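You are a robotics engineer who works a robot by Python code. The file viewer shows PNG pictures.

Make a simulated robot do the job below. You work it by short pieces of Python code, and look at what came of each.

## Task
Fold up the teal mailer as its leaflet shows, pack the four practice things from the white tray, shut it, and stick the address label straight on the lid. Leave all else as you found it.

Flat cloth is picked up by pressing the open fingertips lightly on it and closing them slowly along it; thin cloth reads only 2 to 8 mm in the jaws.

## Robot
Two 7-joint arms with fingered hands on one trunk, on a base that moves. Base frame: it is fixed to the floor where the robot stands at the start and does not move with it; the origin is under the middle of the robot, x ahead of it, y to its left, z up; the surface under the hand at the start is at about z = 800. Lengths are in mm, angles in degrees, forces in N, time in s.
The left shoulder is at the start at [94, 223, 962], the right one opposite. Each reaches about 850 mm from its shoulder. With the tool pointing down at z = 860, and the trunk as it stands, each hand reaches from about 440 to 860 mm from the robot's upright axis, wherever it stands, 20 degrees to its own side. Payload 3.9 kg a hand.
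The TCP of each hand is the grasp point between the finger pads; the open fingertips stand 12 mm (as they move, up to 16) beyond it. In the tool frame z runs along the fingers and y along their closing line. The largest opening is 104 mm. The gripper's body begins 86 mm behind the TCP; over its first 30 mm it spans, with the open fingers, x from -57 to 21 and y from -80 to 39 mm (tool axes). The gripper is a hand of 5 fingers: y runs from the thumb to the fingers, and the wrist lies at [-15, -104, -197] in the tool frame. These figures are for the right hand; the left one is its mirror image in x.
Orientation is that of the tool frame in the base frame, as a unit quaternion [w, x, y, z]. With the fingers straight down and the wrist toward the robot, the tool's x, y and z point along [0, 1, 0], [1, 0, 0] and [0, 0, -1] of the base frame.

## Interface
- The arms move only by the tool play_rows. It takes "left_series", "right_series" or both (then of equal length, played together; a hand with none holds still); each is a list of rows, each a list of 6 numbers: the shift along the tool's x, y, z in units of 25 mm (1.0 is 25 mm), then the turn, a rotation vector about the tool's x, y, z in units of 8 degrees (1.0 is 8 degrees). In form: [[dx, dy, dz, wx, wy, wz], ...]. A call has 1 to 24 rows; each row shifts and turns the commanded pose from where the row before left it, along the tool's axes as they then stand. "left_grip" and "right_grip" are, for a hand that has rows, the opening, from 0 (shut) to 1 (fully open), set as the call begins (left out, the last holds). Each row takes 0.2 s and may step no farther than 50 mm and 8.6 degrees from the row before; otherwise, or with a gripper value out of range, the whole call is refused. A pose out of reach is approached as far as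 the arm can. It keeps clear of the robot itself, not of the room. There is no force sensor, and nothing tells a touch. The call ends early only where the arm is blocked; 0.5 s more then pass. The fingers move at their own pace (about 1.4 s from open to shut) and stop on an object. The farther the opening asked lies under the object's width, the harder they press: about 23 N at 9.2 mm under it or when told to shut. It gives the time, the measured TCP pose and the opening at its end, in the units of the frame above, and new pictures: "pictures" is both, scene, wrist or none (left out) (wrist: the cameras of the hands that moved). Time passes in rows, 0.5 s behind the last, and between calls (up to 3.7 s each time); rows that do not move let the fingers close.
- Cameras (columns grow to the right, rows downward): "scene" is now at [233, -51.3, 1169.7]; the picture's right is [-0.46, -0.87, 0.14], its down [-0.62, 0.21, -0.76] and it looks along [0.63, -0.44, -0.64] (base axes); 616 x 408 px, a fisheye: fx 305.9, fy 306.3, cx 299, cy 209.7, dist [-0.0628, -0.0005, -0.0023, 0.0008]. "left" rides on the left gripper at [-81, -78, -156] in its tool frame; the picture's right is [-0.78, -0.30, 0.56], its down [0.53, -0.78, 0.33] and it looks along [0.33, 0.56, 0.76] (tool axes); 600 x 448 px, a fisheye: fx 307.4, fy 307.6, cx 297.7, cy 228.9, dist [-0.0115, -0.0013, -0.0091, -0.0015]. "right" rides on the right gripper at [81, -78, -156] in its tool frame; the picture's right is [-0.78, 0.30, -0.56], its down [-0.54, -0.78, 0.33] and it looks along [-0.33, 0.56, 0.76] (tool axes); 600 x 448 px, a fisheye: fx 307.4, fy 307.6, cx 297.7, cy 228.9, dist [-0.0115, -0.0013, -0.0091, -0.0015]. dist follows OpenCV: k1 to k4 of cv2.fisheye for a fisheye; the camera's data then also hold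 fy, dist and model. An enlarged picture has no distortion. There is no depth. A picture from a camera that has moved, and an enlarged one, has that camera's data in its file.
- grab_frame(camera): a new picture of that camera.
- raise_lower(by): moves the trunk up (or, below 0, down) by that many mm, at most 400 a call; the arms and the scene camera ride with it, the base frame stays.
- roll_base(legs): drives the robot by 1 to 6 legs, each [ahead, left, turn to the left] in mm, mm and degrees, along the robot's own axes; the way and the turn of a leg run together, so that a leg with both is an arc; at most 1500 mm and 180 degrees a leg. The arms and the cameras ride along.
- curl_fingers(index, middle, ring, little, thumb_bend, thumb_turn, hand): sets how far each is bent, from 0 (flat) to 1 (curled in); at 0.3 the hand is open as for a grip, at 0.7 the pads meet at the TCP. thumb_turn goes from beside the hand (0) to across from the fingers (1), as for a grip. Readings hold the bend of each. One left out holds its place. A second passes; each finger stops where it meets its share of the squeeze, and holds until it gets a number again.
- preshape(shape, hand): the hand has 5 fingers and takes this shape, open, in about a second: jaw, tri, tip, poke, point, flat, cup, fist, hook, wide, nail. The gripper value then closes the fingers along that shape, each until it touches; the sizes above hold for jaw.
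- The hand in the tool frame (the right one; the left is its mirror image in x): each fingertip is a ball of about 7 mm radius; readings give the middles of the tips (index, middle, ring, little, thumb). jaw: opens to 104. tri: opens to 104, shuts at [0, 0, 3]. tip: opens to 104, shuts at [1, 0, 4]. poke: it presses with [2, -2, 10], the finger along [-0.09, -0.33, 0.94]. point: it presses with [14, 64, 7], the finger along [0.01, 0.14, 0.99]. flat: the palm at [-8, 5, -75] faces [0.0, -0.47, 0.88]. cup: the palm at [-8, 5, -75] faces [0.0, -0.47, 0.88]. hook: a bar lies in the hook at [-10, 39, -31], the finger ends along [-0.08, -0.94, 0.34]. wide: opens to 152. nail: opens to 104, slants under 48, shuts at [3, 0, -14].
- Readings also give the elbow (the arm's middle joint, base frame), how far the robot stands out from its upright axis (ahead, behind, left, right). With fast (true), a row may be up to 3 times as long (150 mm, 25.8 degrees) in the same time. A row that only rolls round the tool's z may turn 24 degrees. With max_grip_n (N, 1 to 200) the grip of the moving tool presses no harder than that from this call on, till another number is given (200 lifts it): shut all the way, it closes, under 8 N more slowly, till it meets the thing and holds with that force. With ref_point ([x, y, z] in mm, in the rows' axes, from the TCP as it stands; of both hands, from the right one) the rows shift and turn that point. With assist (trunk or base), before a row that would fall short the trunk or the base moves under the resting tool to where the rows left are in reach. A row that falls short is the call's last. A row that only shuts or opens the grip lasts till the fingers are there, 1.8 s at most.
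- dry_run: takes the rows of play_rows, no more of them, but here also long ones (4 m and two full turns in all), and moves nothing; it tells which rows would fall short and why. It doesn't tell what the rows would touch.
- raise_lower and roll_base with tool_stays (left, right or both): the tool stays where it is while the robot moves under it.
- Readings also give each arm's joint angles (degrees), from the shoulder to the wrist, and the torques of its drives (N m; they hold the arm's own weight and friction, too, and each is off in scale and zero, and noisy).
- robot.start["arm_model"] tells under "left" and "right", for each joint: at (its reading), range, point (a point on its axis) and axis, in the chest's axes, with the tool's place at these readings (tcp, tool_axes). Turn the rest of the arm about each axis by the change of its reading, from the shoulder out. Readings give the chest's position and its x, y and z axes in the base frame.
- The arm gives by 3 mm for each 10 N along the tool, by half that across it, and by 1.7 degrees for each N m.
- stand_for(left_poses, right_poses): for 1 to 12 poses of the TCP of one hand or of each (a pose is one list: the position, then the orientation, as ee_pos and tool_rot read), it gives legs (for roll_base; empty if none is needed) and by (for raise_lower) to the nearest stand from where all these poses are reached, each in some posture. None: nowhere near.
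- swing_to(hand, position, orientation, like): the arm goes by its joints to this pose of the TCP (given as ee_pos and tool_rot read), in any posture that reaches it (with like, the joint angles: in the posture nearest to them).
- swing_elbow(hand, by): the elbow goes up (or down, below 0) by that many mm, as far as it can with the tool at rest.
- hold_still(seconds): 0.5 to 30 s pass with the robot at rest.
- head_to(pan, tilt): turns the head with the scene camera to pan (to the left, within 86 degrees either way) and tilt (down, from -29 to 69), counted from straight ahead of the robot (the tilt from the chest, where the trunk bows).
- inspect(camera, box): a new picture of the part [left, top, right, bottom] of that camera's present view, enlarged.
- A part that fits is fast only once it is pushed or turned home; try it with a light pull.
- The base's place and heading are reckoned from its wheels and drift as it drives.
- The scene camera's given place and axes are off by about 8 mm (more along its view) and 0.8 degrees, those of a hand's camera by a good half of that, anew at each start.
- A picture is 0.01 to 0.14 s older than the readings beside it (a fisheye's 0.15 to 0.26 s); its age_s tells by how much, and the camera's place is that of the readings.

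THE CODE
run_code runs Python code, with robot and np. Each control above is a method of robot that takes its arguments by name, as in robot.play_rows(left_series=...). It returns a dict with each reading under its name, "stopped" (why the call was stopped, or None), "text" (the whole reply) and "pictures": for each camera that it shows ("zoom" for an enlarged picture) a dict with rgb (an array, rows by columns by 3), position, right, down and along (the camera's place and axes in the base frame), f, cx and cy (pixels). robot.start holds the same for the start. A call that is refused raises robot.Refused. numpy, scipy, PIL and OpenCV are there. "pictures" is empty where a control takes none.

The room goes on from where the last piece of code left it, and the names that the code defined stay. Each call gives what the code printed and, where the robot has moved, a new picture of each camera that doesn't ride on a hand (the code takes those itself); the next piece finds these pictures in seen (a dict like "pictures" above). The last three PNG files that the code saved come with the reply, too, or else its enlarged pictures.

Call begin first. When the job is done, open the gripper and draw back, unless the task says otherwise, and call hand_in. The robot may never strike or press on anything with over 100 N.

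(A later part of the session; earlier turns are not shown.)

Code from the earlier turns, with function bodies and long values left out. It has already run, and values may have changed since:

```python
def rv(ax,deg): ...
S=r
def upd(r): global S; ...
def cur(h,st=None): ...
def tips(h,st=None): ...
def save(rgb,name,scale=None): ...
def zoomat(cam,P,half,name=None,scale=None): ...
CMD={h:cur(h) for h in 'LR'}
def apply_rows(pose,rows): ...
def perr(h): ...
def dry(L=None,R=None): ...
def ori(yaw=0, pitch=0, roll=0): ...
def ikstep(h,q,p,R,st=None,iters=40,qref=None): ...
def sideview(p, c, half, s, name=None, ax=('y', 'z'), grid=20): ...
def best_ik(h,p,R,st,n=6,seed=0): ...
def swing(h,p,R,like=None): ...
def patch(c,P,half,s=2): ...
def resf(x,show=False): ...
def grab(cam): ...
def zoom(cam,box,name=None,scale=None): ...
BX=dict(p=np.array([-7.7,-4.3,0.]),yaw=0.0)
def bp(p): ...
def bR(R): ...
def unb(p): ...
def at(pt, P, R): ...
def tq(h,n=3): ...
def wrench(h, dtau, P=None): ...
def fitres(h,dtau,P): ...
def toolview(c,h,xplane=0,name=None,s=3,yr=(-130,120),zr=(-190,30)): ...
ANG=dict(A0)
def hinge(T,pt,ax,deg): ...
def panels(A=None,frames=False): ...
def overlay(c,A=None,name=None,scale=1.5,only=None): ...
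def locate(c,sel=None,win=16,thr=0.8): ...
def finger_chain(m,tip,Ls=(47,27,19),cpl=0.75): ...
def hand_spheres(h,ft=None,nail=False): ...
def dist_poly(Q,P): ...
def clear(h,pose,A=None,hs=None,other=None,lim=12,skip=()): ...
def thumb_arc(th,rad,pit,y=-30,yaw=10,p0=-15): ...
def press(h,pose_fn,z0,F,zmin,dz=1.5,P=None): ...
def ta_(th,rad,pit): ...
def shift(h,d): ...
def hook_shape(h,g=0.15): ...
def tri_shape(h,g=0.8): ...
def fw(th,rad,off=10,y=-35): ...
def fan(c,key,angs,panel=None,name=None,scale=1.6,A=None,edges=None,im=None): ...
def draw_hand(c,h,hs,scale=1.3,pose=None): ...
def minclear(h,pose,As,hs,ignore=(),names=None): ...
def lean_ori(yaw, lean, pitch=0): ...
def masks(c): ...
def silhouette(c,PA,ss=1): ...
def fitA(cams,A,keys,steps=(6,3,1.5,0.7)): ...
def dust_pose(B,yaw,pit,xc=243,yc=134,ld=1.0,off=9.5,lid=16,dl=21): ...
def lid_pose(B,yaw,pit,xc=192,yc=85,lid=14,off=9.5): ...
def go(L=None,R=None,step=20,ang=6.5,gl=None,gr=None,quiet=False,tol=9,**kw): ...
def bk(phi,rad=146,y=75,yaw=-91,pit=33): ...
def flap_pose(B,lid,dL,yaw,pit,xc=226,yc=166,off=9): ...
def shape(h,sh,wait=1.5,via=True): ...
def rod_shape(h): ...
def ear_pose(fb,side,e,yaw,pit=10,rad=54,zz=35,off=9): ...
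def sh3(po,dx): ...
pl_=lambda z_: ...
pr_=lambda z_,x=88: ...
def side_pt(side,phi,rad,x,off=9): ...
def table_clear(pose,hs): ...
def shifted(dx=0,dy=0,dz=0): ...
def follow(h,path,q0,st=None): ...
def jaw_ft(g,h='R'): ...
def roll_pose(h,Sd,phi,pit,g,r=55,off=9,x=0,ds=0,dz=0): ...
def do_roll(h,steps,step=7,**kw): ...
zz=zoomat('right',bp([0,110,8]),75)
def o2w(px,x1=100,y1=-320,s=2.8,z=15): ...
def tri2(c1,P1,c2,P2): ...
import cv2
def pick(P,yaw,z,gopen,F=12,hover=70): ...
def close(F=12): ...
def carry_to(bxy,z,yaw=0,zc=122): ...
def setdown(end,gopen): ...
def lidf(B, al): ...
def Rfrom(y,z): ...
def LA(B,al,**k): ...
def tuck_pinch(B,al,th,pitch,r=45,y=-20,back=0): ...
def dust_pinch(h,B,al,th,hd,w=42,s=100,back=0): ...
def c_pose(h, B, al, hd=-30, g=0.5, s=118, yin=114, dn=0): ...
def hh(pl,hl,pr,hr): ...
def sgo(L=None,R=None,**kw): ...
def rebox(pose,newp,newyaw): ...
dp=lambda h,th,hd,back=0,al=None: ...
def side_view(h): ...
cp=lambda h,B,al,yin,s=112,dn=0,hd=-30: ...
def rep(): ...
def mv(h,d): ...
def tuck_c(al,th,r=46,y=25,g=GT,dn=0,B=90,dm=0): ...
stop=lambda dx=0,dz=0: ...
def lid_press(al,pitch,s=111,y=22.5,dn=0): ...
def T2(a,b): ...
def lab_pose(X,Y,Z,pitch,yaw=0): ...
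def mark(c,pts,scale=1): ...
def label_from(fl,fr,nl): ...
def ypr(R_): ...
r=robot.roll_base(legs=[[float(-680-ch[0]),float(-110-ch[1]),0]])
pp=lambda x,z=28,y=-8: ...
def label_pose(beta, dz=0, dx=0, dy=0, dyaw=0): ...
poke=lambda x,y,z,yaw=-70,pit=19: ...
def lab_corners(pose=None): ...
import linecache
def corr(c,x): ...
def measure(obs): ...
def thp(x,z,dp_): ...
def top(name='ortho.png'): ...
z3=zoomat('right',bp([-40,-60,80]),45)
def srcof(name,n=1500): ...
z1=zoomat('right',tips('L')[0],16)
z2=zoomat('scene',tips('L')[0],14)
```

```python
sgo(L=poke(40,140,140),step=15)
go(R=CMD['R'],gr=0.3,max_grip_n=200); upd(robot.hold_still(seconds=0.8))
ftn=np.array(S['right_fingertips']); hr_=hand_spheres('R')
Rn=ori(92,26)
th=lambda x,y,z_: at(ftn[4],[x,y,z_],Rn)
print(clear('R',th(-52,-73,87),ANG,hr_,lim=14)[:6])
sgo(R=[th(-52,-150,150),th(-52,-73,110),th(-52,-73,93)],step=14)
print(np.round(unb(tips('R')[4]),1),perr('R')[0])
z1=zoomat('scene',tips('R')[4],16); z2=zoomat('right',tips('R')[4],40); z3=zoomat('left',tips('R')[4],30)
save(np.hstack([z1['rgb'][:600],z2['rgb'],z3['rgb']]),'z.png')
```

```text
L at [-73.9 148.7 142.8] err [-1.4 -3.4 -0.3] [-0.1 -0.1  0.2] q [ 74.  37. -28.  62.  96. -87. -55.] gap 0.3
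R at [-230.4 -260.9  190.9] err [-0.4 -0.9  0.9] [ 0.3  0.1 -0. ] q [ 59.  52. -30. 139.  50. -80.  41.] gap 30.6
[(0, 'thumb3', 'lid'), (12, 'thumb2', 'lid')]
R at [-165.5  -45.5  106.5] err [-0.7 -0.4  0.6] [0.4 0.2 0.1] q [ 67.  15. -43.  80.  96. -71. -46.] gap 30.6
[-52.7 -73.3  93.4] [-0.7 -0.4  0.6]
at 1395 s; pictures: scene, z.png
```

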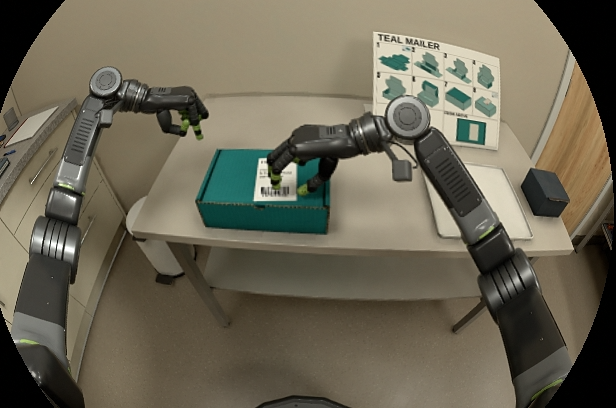

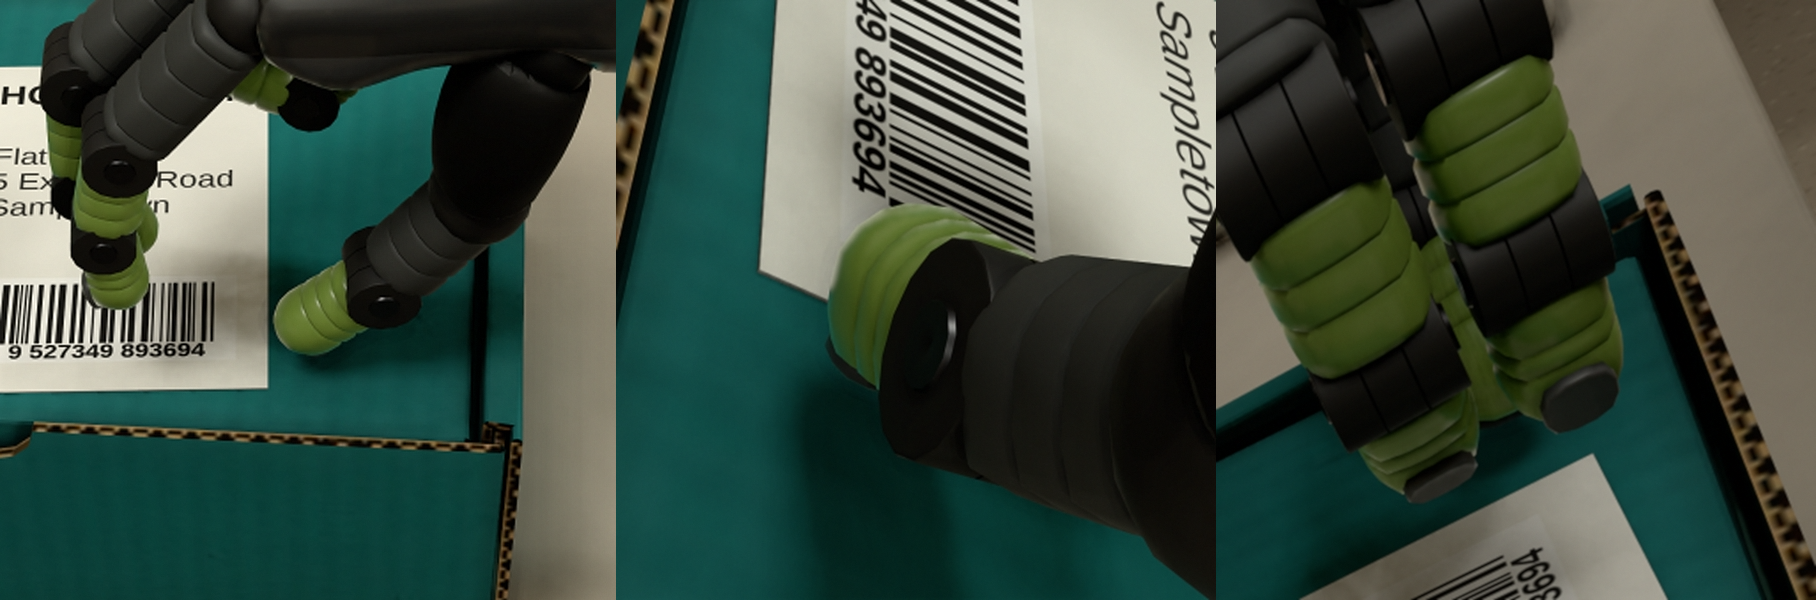

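```python
zc,t0=press('R',lambda z_:th(-52,-72,z_),89,1.8,83,dz=0.8)
def labfit(name='ortho.png'):
    zb=zoomat('scene',bp([0,0,80]),75)
    xs=np.arange(95,-95,-0.2); ys=np.arange(135,-135,-0.2)
    G=np.stack(np.meshgrid(xs,ys,indexing='ij'),-1)
    Pw=BX['p']+np.concatenate([G,(79.5+G[...,:1]*0.02)],-1)@rv([0,0,1],BX['yaw']).T
    d=Pw-zb['position']; u=zb['cx']+zb['f']*(d@zb['right'])/(d@zb['along']); v=zb['cy']+zb['f']*(d@zb['down'])/(d@zb['along'])
    im=cv2.remap(np.ascontiguousarray(zb['rgb']),u.astype(np.float32),v.astype(np.float32),cv2.INTER_CUBIC)
    ref=np.array([(44.7,20.8),(51.0,-54.3),(-63.0,-63.8),(-69.3,11.4)])
    out=im.copy(); cv2.polylines(out,[np.c_[(135-ref[:,1])*5,(95-ref[:,0])*5].astype(np.int32)],True,(255,0,0),1)
    save(out,name)
go(R=th(-52,-64,zc),step=1.5)
print(np.round(unb(tips('R')[4]),1),perr('R')[0],wrench('R',np.array(S['right_joint torques'])-t0))
go(R=th(-52,-58,zc),step=1.0)
print(np.round(unb(tips('R')[4]),1),perr('R')[0],wrench('R',np.array(S['right_joint torques'])-t0))
labfit()
```

```text
R pressed at 84.20000000000002 F [-0.3  0.3  2.4] tips [[-62.5, -30.5, 106.6], [-46.9, -31.7, 105.8], [-53.0, -72.7, 86.5]]
R at [-165.3  -37.7   98.4] err [-0.4 -1.6  1.3] [-0.1  0.2  0. ] q [ 67.  14. -44.  79.  95. -71. -47.] gap 32.1
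[-52.7 -66.2  85.7] [-0.4 -1.6  1.3] [-0.7 -2.7  4.4]
R at [-166.   -31.6  100. ] err [-1.  -1.4  2.9] [-0.1  0.2 -0.1] q [ 68.  14. -45.  79.  96. -70. -46.] gap 30.1
[-53.2 -59.1  85.6] [-1.  -1.4  2.9] [-0.5 -4.   4.3]
at 1402 s; pictures: scene, ortho.png
```

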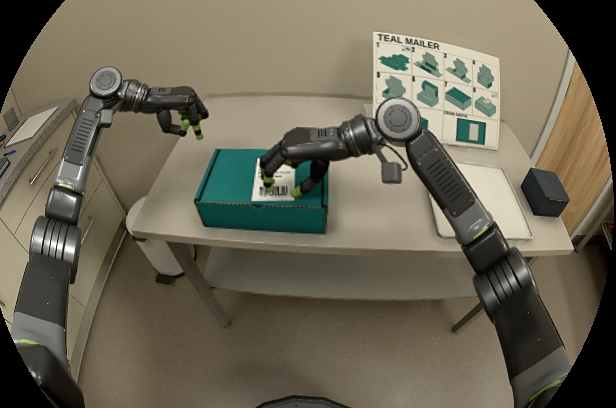

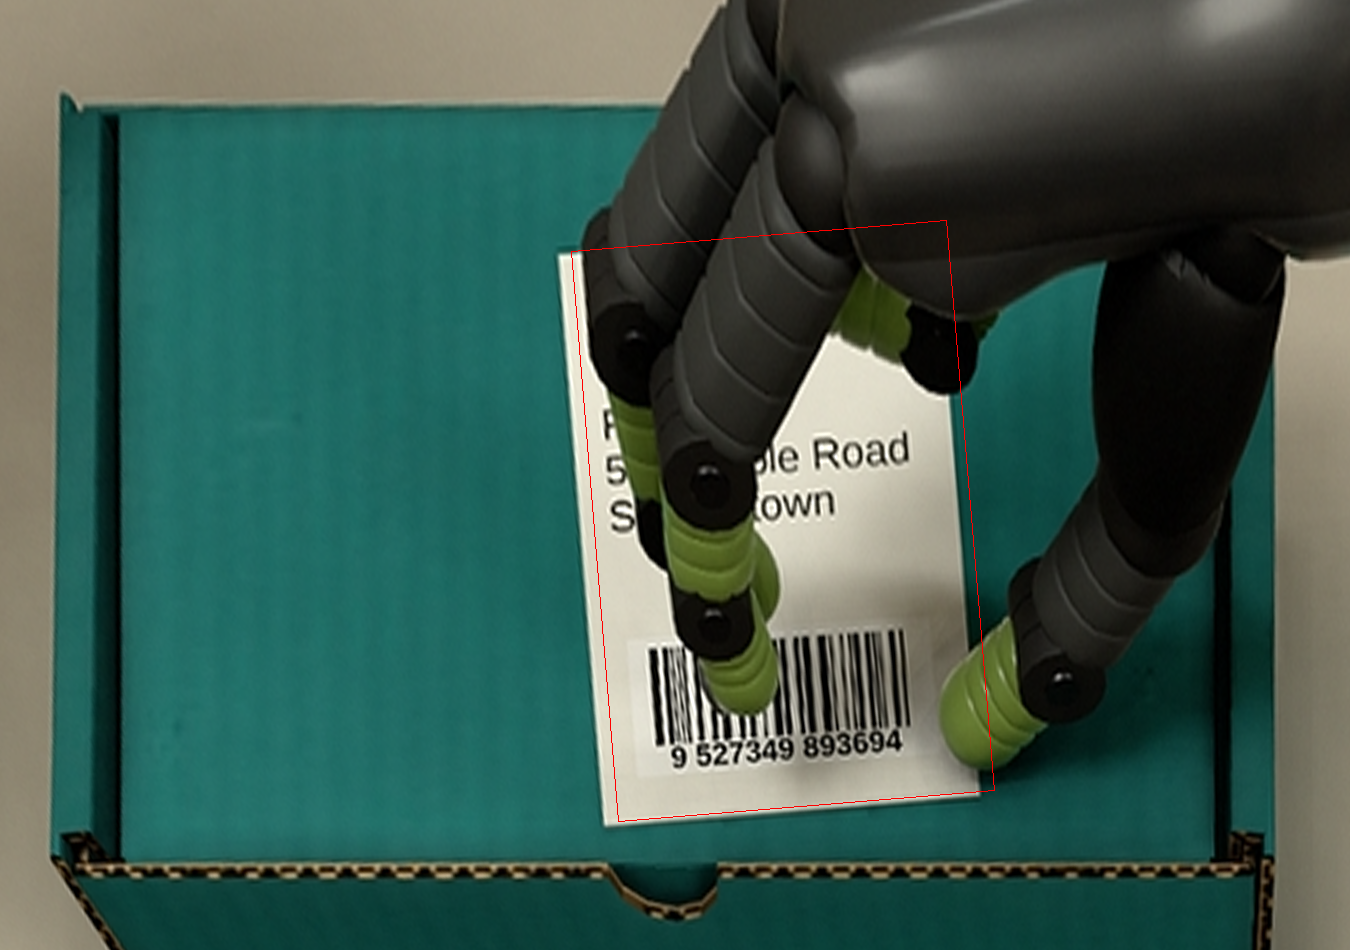

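```python
tp=tips('R')[4]+[0,0,-6]
z1=zoomat('scene',tp,12); z2=zoomat('right',tp,30); 
sgo(L=poke(-40,110,100,yaw=-80,pit=45),step=12)
z3=zoomat('left',tp,28)
save(np.hstack([z1['rgb'][:600],np.clip(z2['rgb']*1.6,0,255).astype(np.uint8),np.clip(z3['rgb']*1.6,0,255).astype(np.uint8)]),'z.png')
print(np.round(unb(z3['position'])))
```

```text
L at [-152.7  118.5  103.7] err [-0.9 -3.   1.4] [-0.  -0.3  0.2] q [ 47.  38. -12.  76. 119. -83. -69.] gap 0.3
[-144.  260.  159.]
at 1404 s; pictures: scene, z.png
```

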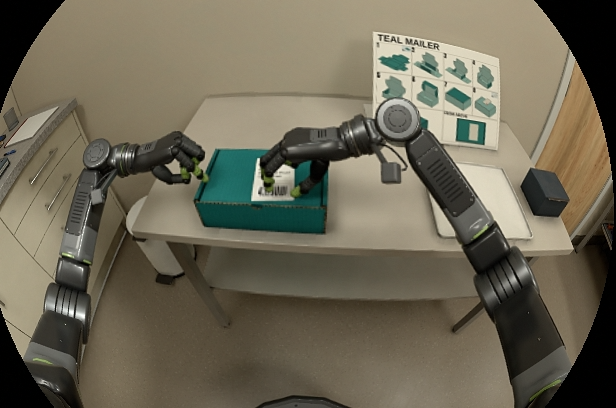

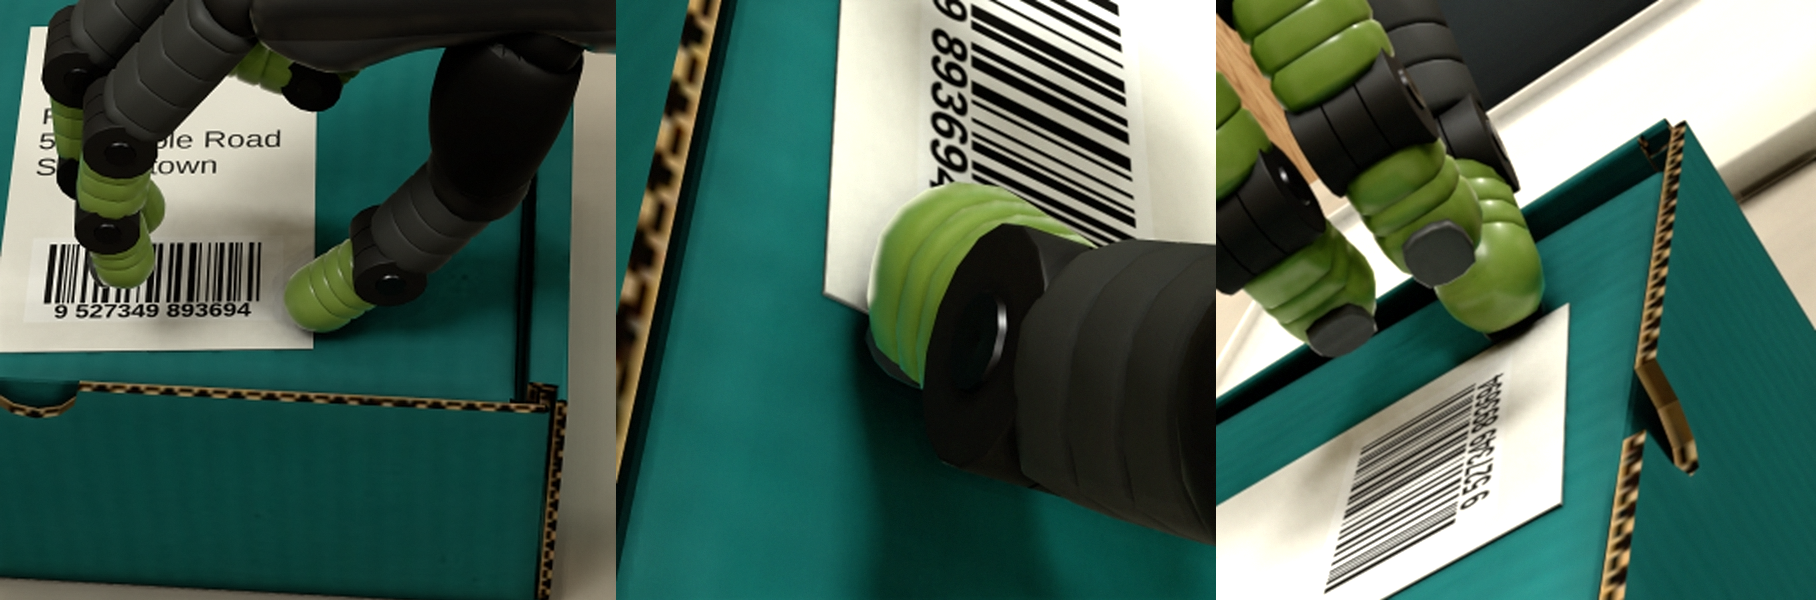

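```python
go(R=th(-52,-55,zc),step=1.0)
print(np.round(unb(tips('R')[4]),1),perr('R')[0],wrench('R',np.array(S['right_joint torques'])-t0))
labfit()
tp=tips('R')[4]+[0,0,-6]
z2=zoomat('right',tp,30); z3=zoomat('left',tp,20)
save(np.hstack([np.clip(z2['rgb']*1.6,0,255).astype(np.uint8),np.clip(z3['rgb']*1.6,0,255).astype(np.uint8)]),'z.png')
```

```text
R at [-166.6  -28.9  100.5] err [-1.5 -1.8  3.4] [-0.1  0.2  0. ] q [ 68.  14. -45.  78.  95. -70. -47.] gap 32.0
[-53.5 -56.9  87.2] [-1.5 -1.8  3.4] [-0.1 -2.2  3.9]
at 1405 s; pictures: scene, ortho.png, z.png
```

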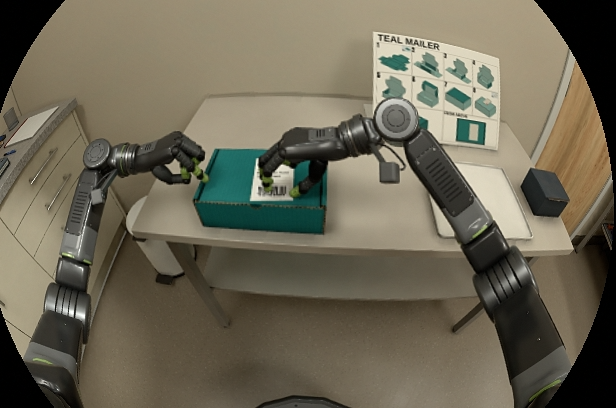

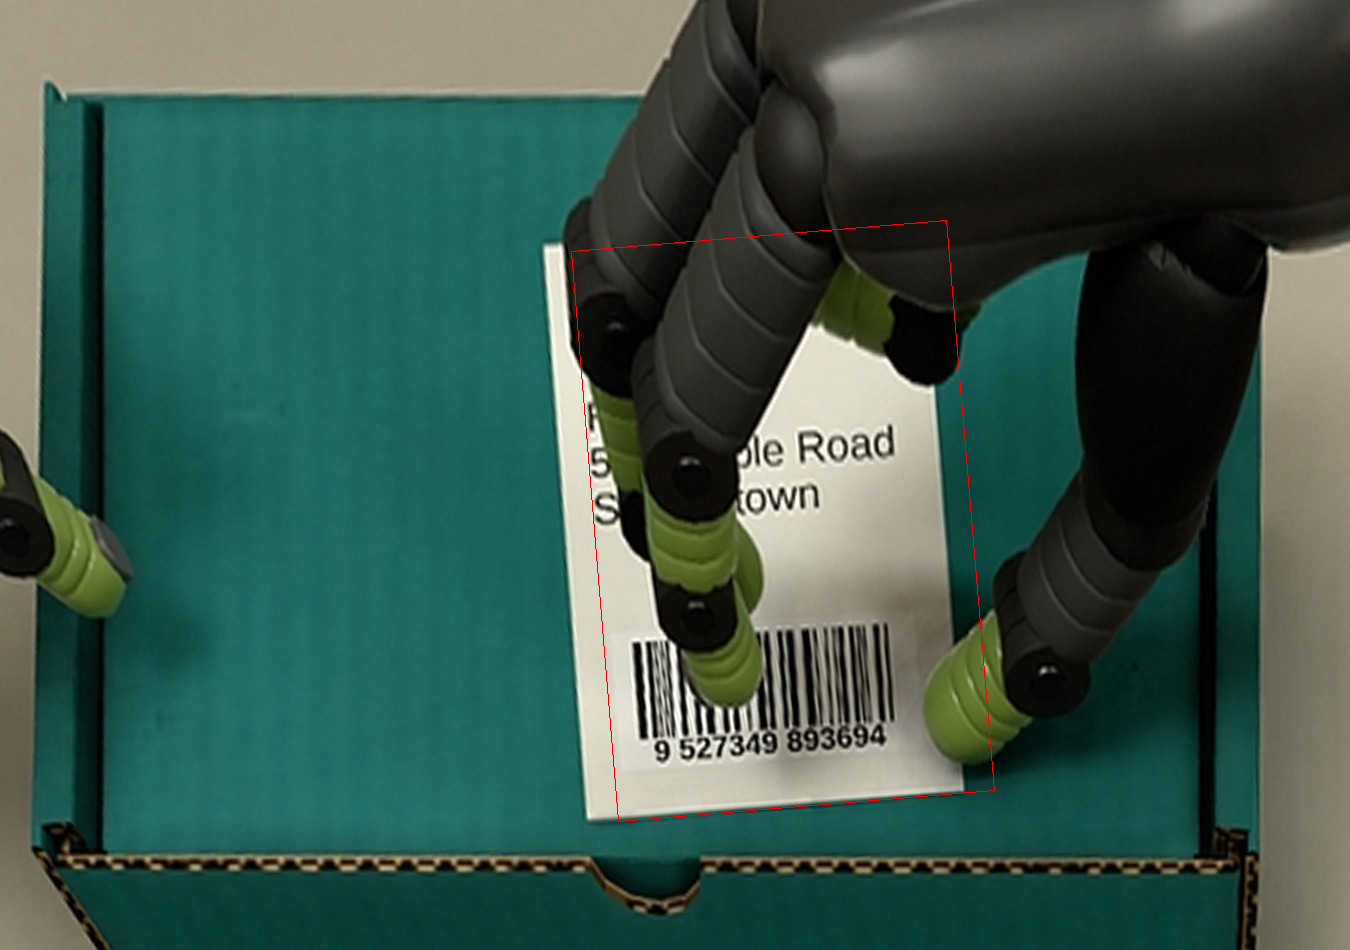

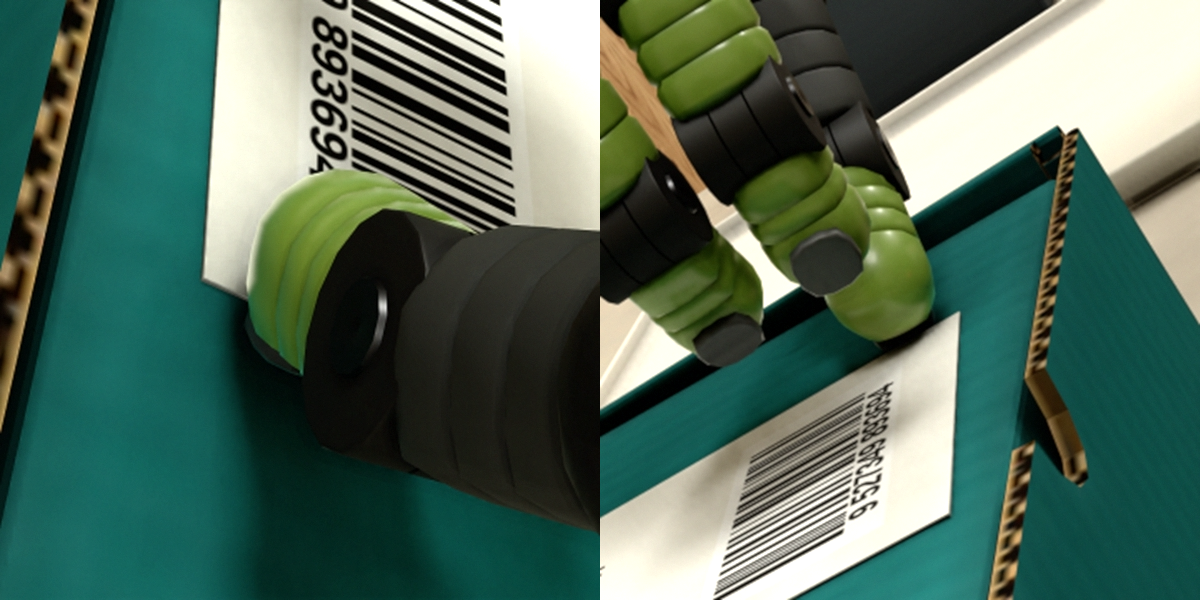

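```python
import inspect as _ins
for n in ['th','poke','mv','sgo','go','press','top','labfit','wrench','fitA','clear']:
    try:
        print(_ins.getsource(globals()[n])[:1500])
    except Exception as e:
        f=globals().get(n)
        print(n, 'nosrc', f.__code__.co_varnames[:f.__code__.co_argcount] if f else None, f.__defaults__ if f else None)
print(cur('right'), cur('left'))
print(BX)
```

```text
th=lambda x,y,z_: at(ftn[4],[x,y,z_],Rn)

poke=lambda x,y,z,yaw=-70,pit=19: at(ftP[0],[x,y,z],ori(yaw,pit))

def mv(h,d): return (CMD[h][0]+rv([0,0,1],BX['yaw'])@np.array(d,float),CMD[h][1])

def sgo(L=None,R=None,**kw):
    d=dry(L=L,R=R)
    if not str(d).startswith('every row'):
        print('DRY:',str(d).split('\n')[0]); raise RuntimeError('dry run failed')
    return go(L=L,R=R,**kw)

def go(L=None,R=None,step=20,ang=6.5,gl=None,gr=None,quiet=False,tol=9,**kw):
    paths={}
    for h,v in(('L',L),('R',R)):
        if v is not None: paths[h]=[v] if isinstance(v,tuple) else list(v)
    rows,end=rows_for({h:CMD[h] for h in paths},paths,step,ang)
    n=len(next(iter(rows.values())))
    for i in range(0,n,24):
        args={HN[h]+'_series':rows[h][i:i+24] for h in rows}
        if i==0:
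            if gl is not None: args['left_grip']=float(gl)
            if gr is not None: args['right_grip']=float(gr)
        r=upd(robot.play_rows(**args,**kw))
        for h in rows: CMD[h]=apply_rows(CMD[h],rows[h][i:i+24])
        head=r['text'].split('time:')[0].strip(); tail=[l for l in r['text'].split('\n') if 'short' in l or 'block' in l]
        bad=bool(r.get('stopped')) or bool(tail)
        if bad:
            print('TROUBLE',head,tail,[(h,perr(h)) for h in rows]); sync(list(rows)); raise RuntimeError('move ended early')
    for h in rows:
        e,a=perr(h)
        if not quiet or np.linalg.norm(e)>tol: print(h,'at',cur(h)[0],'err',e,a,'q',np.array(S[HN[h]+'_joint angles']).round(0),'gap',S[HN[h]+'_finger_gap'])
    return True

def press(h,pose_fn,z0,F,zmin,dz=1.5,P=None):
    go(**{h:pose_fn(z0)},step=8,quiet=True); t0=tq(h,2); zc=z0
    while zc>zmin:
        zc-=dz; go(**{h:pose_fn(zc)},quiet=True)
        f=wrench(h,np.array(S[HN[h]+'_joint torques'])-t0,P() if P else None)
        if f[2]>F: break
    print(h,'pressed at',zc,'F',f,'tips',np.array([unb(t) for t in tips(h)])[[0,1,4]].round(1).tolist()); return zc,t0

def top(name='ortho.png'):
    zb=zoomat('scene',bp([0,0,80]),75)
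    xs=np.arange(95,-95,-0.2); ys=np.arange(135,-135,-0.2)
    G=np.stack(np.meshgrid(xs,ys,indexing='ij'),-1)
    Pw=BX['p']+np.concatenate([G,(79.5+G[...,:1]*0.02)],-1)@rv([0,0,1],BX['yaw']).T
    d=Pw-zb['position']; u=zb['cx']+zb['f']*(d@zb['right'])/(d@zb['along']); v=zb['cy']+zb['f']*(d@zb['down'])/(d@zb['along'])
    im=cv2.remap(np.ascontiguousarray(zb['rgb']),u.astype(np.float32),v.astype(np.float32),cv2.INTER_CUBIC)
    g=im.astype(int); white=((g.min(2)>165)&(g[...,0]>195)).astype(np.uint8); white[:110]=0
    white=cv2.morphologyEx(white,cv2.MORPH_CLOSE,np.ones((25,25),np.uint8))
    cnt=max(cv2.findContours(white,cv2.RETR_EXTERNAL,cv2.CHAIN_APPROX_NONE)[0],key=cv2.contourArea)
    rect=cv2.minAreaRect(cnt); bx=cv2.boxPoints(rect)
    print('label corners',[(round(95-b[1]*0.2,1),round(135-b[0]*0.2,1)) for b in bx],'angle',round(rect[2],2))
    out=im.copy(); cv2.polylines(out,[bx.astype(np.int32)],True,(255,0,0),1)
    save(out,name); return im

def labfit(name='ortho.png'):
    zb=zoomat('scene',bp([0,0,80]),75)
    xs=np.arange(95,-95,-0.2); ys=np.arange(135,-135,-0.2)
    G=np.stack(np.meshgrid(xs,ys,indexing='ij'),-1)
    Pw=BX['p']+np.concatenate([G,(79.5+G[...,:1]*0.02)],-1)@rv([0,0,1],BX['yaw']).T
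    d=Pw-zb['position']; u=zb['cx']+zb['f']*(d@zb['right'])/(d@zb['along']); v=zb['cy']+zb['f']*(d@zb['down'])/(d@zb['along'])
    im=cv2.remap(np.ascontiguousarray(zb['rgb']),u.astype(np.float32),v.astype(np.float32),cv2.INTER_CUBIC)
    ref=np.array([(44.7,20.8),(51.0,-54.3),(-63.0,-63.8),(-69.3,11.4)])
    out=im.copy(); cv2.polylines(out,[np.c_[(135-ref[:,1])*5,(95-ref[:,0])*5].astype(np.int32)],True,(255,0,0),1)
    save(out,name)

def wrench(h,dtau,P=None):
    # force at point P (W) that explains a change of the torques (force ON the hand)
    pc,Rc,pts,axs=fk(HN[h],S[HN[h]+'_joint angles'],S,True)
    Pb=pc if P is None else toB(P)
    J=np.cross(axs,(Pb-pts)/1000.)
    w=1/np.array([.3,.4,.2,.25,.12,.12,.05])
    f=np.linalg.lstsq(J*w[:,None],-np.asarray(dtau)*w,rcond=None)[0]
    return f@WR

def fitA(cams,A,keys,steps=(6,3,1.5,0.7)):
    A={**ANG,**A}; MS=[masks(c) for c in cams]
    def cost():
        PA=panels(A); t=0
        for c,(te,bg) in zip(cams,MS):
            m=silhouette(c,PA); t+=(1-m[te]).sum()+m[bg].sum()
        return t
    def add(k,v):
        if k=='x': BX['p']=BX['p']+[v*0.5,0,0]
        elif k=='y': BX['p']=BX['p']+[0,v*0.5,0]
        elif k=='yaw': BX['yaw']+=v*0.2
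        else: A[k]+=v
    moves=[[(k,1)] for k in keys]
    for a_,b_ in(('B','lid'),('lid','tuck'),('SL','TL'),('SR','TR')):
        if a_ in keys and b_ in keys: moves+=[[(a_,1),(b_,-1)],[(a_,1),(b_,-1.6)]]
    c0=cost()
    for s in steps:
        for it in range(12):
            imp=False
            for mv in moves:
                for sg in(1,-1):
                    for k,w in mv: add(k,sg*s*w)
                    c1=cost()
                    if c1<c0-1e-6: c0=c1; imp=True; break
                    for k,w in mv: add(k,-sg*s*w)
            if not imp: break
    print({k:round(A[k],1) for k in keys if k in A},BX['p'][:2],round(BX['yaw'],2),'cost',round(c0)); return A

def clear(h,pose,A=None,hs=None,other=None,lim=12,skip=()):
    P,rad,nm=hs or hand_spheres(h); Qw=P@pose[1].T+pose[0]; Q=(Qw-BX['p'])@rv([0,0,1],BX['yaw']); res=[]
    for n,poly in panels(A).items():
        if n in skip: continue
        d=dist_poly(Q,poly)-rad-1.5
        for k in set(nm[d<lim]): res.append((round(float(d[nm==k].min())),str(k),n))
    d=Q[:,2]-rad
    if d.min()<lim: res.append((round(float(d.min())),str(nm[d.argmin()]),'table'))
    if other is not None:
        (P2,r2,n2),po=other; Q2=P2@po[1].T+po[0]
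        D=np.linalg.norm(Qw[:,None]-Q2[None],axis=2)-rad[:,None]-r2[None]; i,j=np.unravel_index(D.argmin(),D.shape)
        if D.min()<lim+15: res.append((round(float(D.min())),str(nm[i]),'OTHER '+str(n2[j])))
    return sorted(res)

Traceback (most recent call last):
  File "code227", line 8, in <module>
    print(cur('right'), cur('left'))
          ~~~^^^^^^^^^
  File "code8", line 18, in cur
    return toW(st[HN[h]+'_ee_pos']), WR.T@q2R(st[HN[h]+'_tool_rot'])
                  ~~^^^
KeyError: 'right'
at 1405 s; pictures: none, as the robot has not moved
```

```python
print([unb(t).round(1) for t in tips('R')], [unb(t).round(1) for t in tips('L')][0])
sgo(R=[mv('R',[0,-3,2])],step=4)
sgo(R=[mv('R',[0,-6,25])],step=10)
print([unb(t).round(1) for t in tips('R')])
print(cur('R'), S['right_joint angles'])
c=grab('scene'); save(c['rgb'],'s.png')
```

```text
[array([-63. , -14.5, 107.5]), array([-47.5, -15.7, 106.7]), array([-28.1, -67.4, 147.4]), array([-17.1, -70.3, 152. ]), array([-53.5, -56.9,  87.2])] [-39.7 107.  101.7]
R at [-165.6  -30.2   99.6] err [-0.5 -0.1  0.5] [-0.   0.1  0. ] q [ 68.  14. -45.  79.  96. -70. -47.] gap 31.3
R at [-165.   -35.6  125.6] err [-0.   0.5  1.5] [ 0.1  0.  -0. ] q [ 70.  14. -44.  80.  96. -71. -44.] gap 31.4
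[array([-61.5, -21.3, 132.6]), array([-45.9, -22.5, 131.9]), array([-26.7, -74.3, 172.5]), array([-15.7, -77.3, 177.1]), array([-52.5, -63.6, 112.8])]
(array([-165. ,  -35.6,  125.6]), array([[-1. , -0. , -0. ],
       [-0.1,  0.9,  0.4],
       [ 0. ,  0.4, -0.9]])) [70.0, 14.5, -44.0, 79.6, 96.3, -71.3, -44.4]
at 1407 s; pictures: scene, s.png
```

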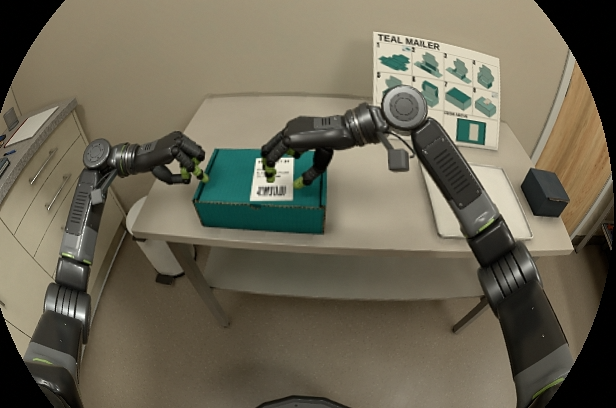

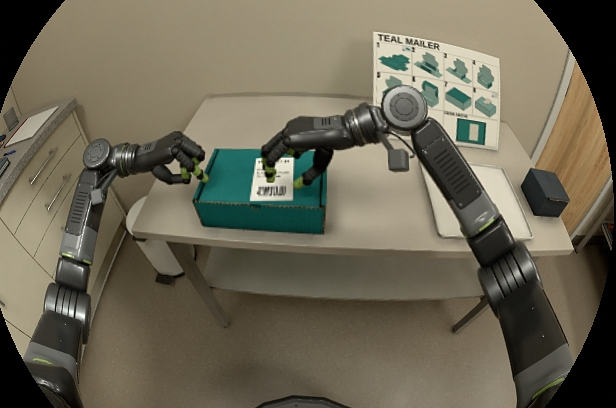

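```python
sgo(R=[mv('R',[0,-20,40]),(np.array([-200,-180,190.]),ori(60,25)),(np.array([-230,-260,190.]),ori(25,25))],step=20)
z=zoomat('scene',bp([0,0,60]),110); cl=grab('left')
A=fitA([z,cl],ANG,['x','y','yaw'])
im=top()
save(z['rgb'],'z.png'); save(cl['rgb'],'l.png')
```

```text
R at [-230.3 -260.7  190. ] err [-0.3 -0.7 -0. ] [ 0.4  0.1 -0.4] q [ 61.  54. -32. 139.  50. -78.  43.] gap 31.4
{} [-111.2   16. ] 0.4 cost 2798
label corners [(np.float32(43.5), np.float32(20.6)), (np.float32(50.1), np.float32(-54.6)), (np.float32(-64.1), np.float32(-64.6)), (np.float32(-70.7), np.float32(10.7))] angle 85.02
at 1411 s; pictures: scene, ortho.png, z.png, l.png
```

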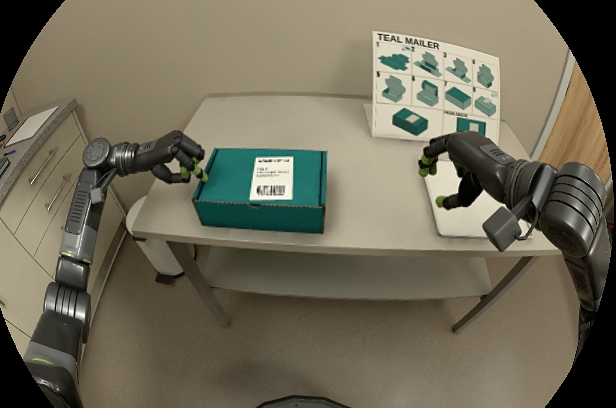

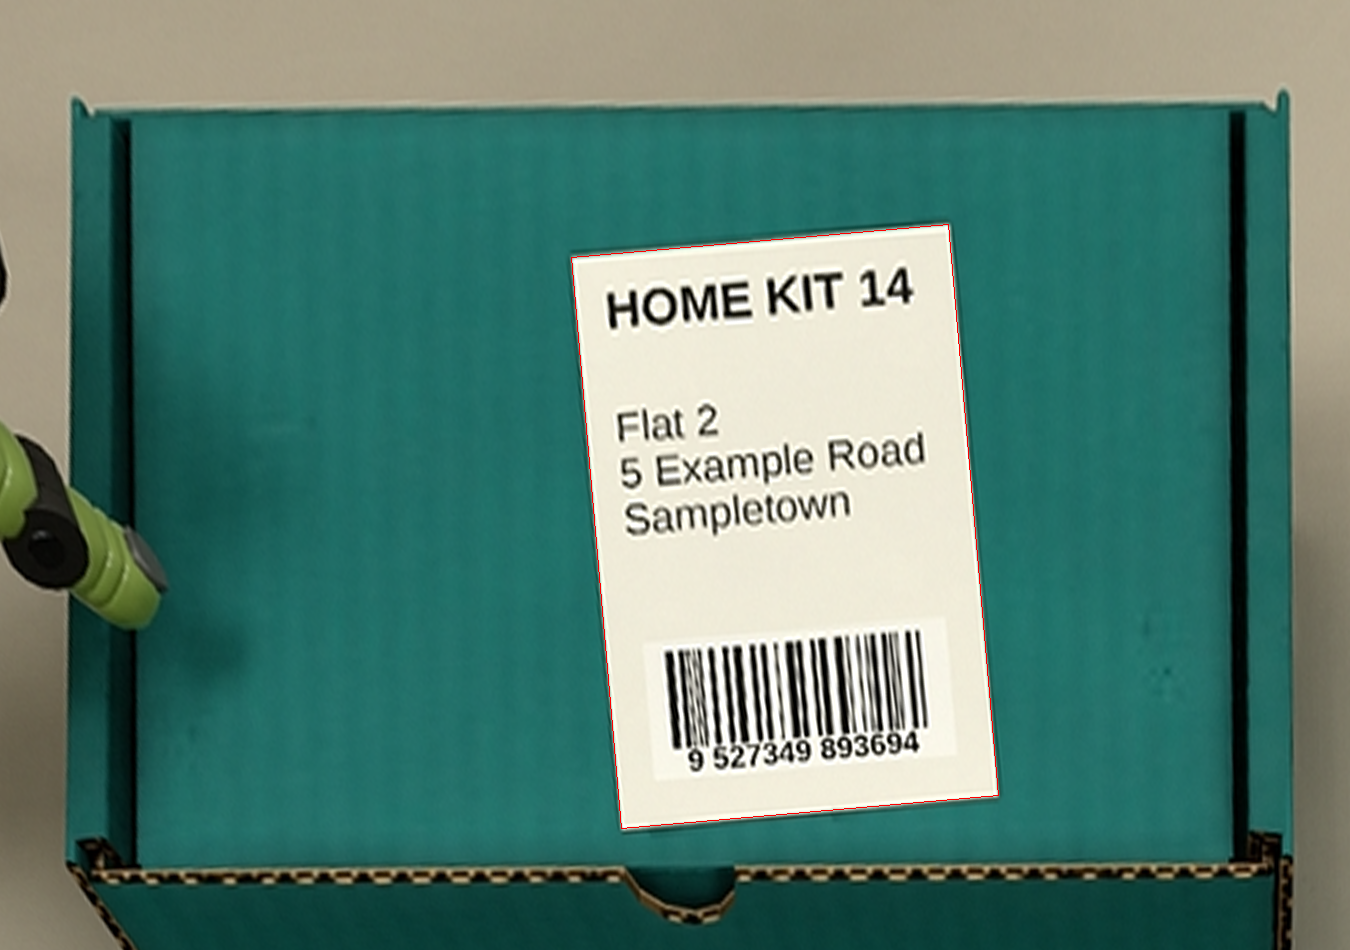

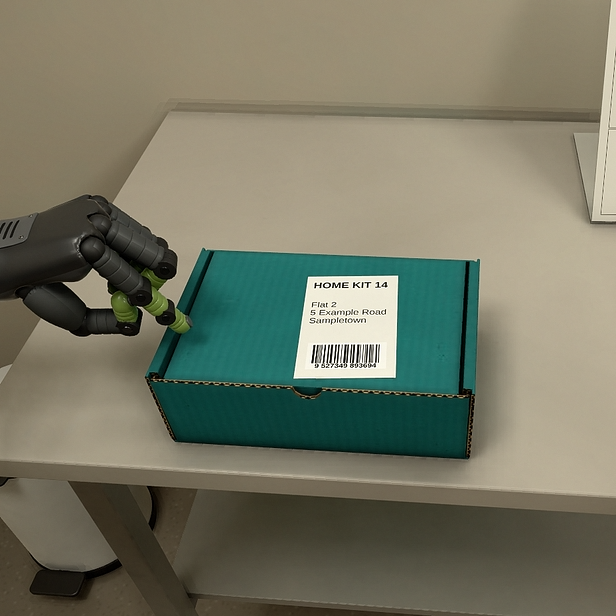

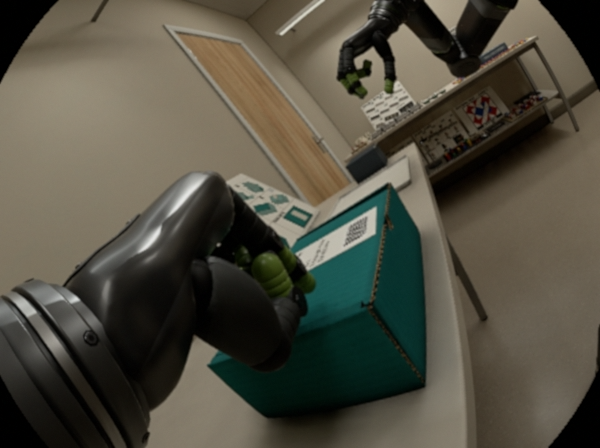

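```python
sgo(R=[(np.array([-260,-330,150.]),ori(15,25))],step=20)
r=robot.inspect(camera='scene',box=[365,25,510,160]); zz=r['pictures']['zoom']; save(zz['rgb'],'z.png')
r=robot.inspect(camera='scene',box=[440,80,505,150]); zz=r['pictures']['zoom']; save(zz['rgb'],'z2.png')
```

```text
DRY: right hand would fall short: row 1 (row 1: joint 4 at its end (1 is at the shoulder); short by 38.0 mm and 4.0 degrees; the last pose is in reach with the trunk moved by 50.0 mm; with assist the robot looks for a place from which the rows are in reach)
Traceback (most recent call last):
  File "code230", line 1, in <module>
    sgo(R=[(np.array([-260,-330,150.]),ori(15,25))],step=20)
    ~~~^^^^^^^^^^^^^^^^^^^^^^^^^^^^^^^^^^^^^^^^^^^^^^^^^^^^^
  File "code174", line 4, in sgo
    print('DRY:',str(d).split('\n')[0]); raise RuntimeError('dry run failed')
                                         ^^^^^^^^^^^^^^^^^^^^^^^^^^^^^^^^^^^^
RuntimeError: dry run failed
at 1411 s; pictures: scene
```

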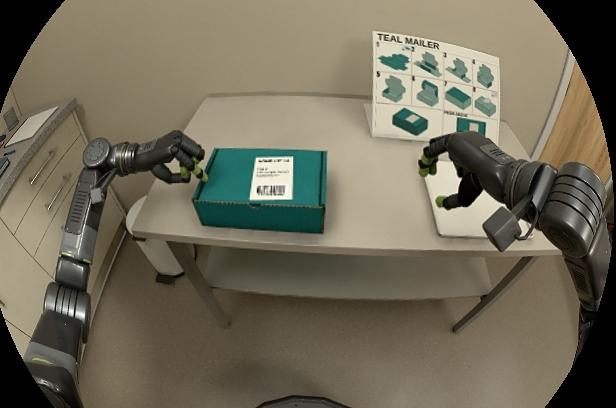

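```python
sgo(R=[(np.array([-215,-270,135.]),ori(25,25))],step=20)
r=robot.inspect(camera='scene',box=[365,25,510,160]); zz=r['pictures']['zoom']; save(zz['rgb'],'z.png')
r=robot.inspect(camera='scene',box=[440,80,505,150]); zz=r['pictures']['zoom']; save(zz['rgb'],'z2.png')
```

```text
R at [-215.1 -269.9  135.6] err [-0.1  0.1  0.6] [-0.3  0.2 -0.2] q [ 50.  56. -33. 137.  43. -68.  40.] gap 31.4
at 1413 s; pictures: scene, z.png, z2.png
```

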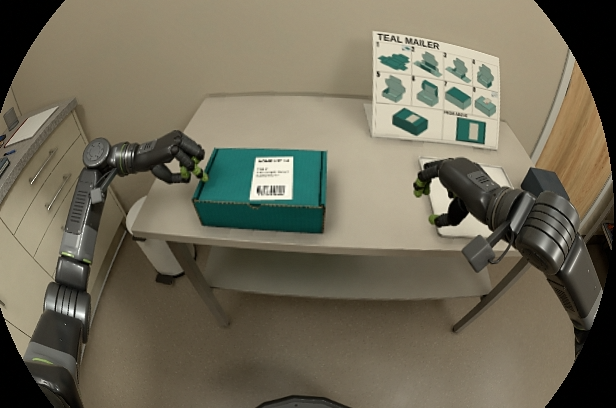

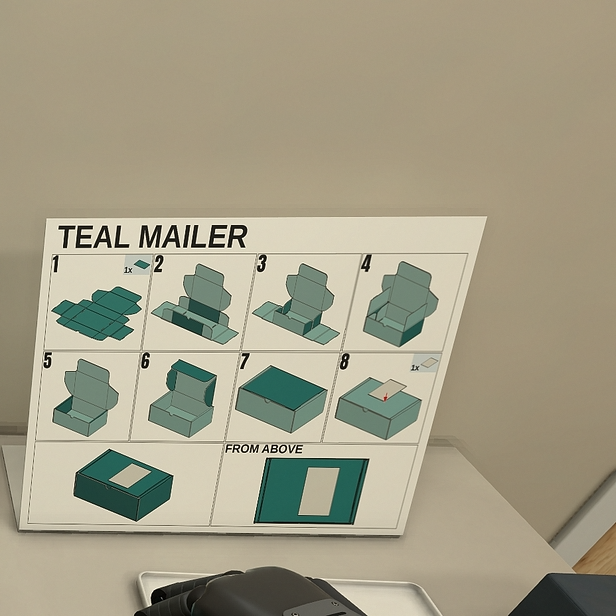

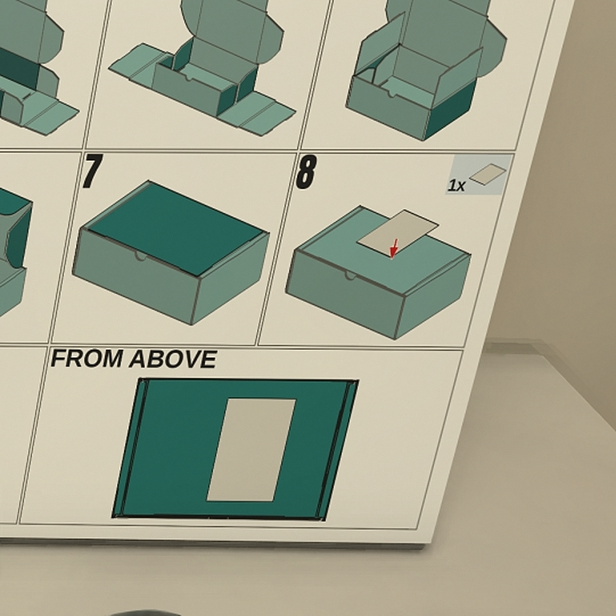

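```python
LC=np.array([(43.5,20.6),(50.1,-54.6),(-64.1,-64.6),(-70.7,10.7)]); cL=LC.mean(0)
print('tips',np.array([unb(t) for t in tips('L')]).round(1))
print(clear('L',poke(cL[0],cL[1],86)))
sgo(L=[poke(-40,107,108),poke(cL[0],cL[1],108),poke(cL[0],cL[1],96)],step=15)
print('tips',np.array([unb(t) for t in tips('L')]).round(1))
zc,t0=press('L',lambda z_:poke(cL[0],cL[1],z_),92,7,76,dz=1.5,P=lambda:tips('L')[0])
upd(robot.hold_still(seconds=1.5))
print(wrench('L',np.array(S['left_joint torques'])-t0,tips('L')[0]), unb(tips('L')[0]))
z=zoomat('scene',bp([0,0,60]),90); save(z['rgb'],'z.png')
go(L=poke(cL[0],cL[1],100),step=8)
```

```text
tips [[-41.9  99.8 101.9]
 [-38.2 140.5 135. ]
 [-24.1 150.6 138.5]
 [-13.7 157.8 141.9]
 [-52.3 131.7 132. ]]
[(-1, 'index3', 'lid')]
L at [-119.    -6.8   99.9] err [-0.4 -2.9  0.8] [-0.1 -0.1  0.2] q [ 63.  31. -34.  87.  87. -73. -35.] gap 0.3
tips [[ -9.6 -24.6  96.9]
 [ -6.1  -1.  143.9]
 [  7.    9.1 150.1]
 [ 16.8  16.1 155.3]
 [-19.3 -10.2 138.6]]
L pressed at 78.5 F [1.  0.2 9.1] tips [[-10.7, -24.5, 84.3], [-7.5, -0.8, 131.2], [-20.6, -9.9, 125.9]]
[0.4 0.9 8.6] [-10.5 -23.7  84.6]
L at [-119.5   -6.3  104.1] err [-0.9 -2.4  1. ] [ 0.  -0.   0.1] q [ 63.  31. -34.  87.  87. -73. -35.] gap 0.3
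at 1424 s; pictures: scene, z.png
```

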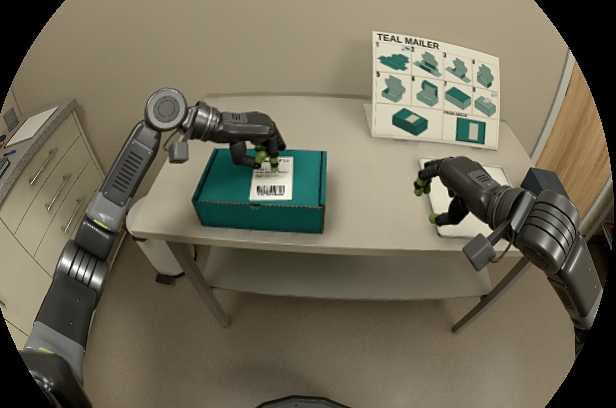

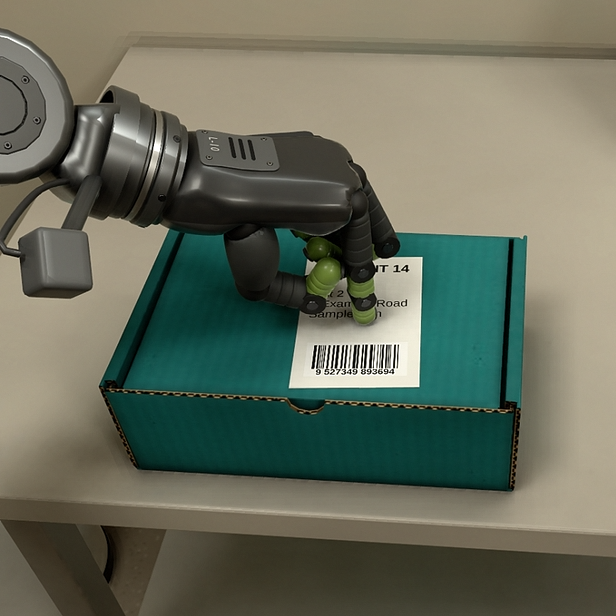

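```python
ex=(LC[0]+LC[1]-LC[2]-LC[3]); ex/=np.linalg.norm(ex); ey=np.array([-ex[1],ex[0]])
spots=[(44,0),(44,25),(0,25),(-44,25),(-44,0),(-44,-25),(0,-25),(44,-25)]
for a_,b_ in spots:
    p=cL+a_*ex+b_*ey+np.array([0,1.5])
    sgo(L=[poke(p[0],p[1],98)],step=15,quiet=True)
    zc,t0=press('L',lambda z_:poke(p[0],p[1],z_),90+0.02*p[0],6,75,dz=2,P=lambda:tips('L')[0])
    upd(robot.hold_still(seconds=0.7))
    go(L=poke(p[0],p[1],98),step=10,quiet=True)
sgo(L=[poke(cL[0],cL[1],125),poke(-40,110,130),(np.array([-230,240,160.]),ori(-60,10))],step=20)
z=zoomat('scene',bp([0,0,60]),90); cl=grab('left')
A=fitA([z,cl],ANG,['x','y','yaw'])
im=top(); save(z['rgb'],'z.png'); save(cl['rgb'],'l.png')
```

```text
L pressed at 80.6706787424117 F [0.5 0.4 6.7] tips [[33.8, -16.3, 85.6], [37.5, 6.7, 131.9], [24.4, -2.5, 126.6]]
L pressed at 80.62727923652591 F [-1.6 -0.8  8. ] tips [[31.2, 5.9, 85.6], [34.8, 29.2, 132.1], [21.7, 20.0, 126.8]]
L pressed at 79.75060049411421 F [ 0.8 -0.4  7. ] tips [[-10.4, 2.3, 85.7], [-7.3, 27.4, 131.0], [-20.5, 18.3, 125.7]]
L pressed at 78.87392175170251 F [-1.  -0.9  7.1] tips [[-56.8, -0.8, 84.3], [-53.2, 22.6, 130.7], [-66.4, 13.4, 125.4]]
L pressed at 78.9173212575883 F [-1.8 -0.5  9.3] tips [[-52.8, -25.2, 84.8], [-50.5, -0.9, 130.4], [-63.7, -10.1, 125.1]]
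L pressed at 78.96072076347409 F [ 1.  -0.2  8.2] tips [[-52.5, -49.9, 82.8], [-48.6, -26.4, 129.7], [-61.8, -35.6, 124.4]]
L pressed at 79.83739950588578 F [ 1.9 -0.7  8.6] tips [[-8.0, -47.1, 84.4], [-5.7, -21.6, 131.1], [-18.8, -30.7, 125.8]]
L pressed at 82.71407824829748 F [0.1 0.5 6.5] tips [[36.3, -44.1, 86.7], [38.5, -18.4, 132.5], [25.3, -27.5, 127.2]]
L at [-230.3  238.6  157.9] err [-0.3 -1.4 -2.1] [-0.2  0.2 -0.2] q [ 51.  66. -14.  98. 107. -86. -38.] gap 0.3
{} [-112.8   14.8] 0.4 cost 3756
label corners [(np.float32(45.3), np.float32(21.7)), (np.float32(51.8), np.float32(-53.6)), (np.float32(-62.4), np.float32(-63.5)), (np.float32(-69.0), np.float32(11.8))] angle 85.03
at 1483 s; pictures: scene, ortho.png, z.png, l.png
```

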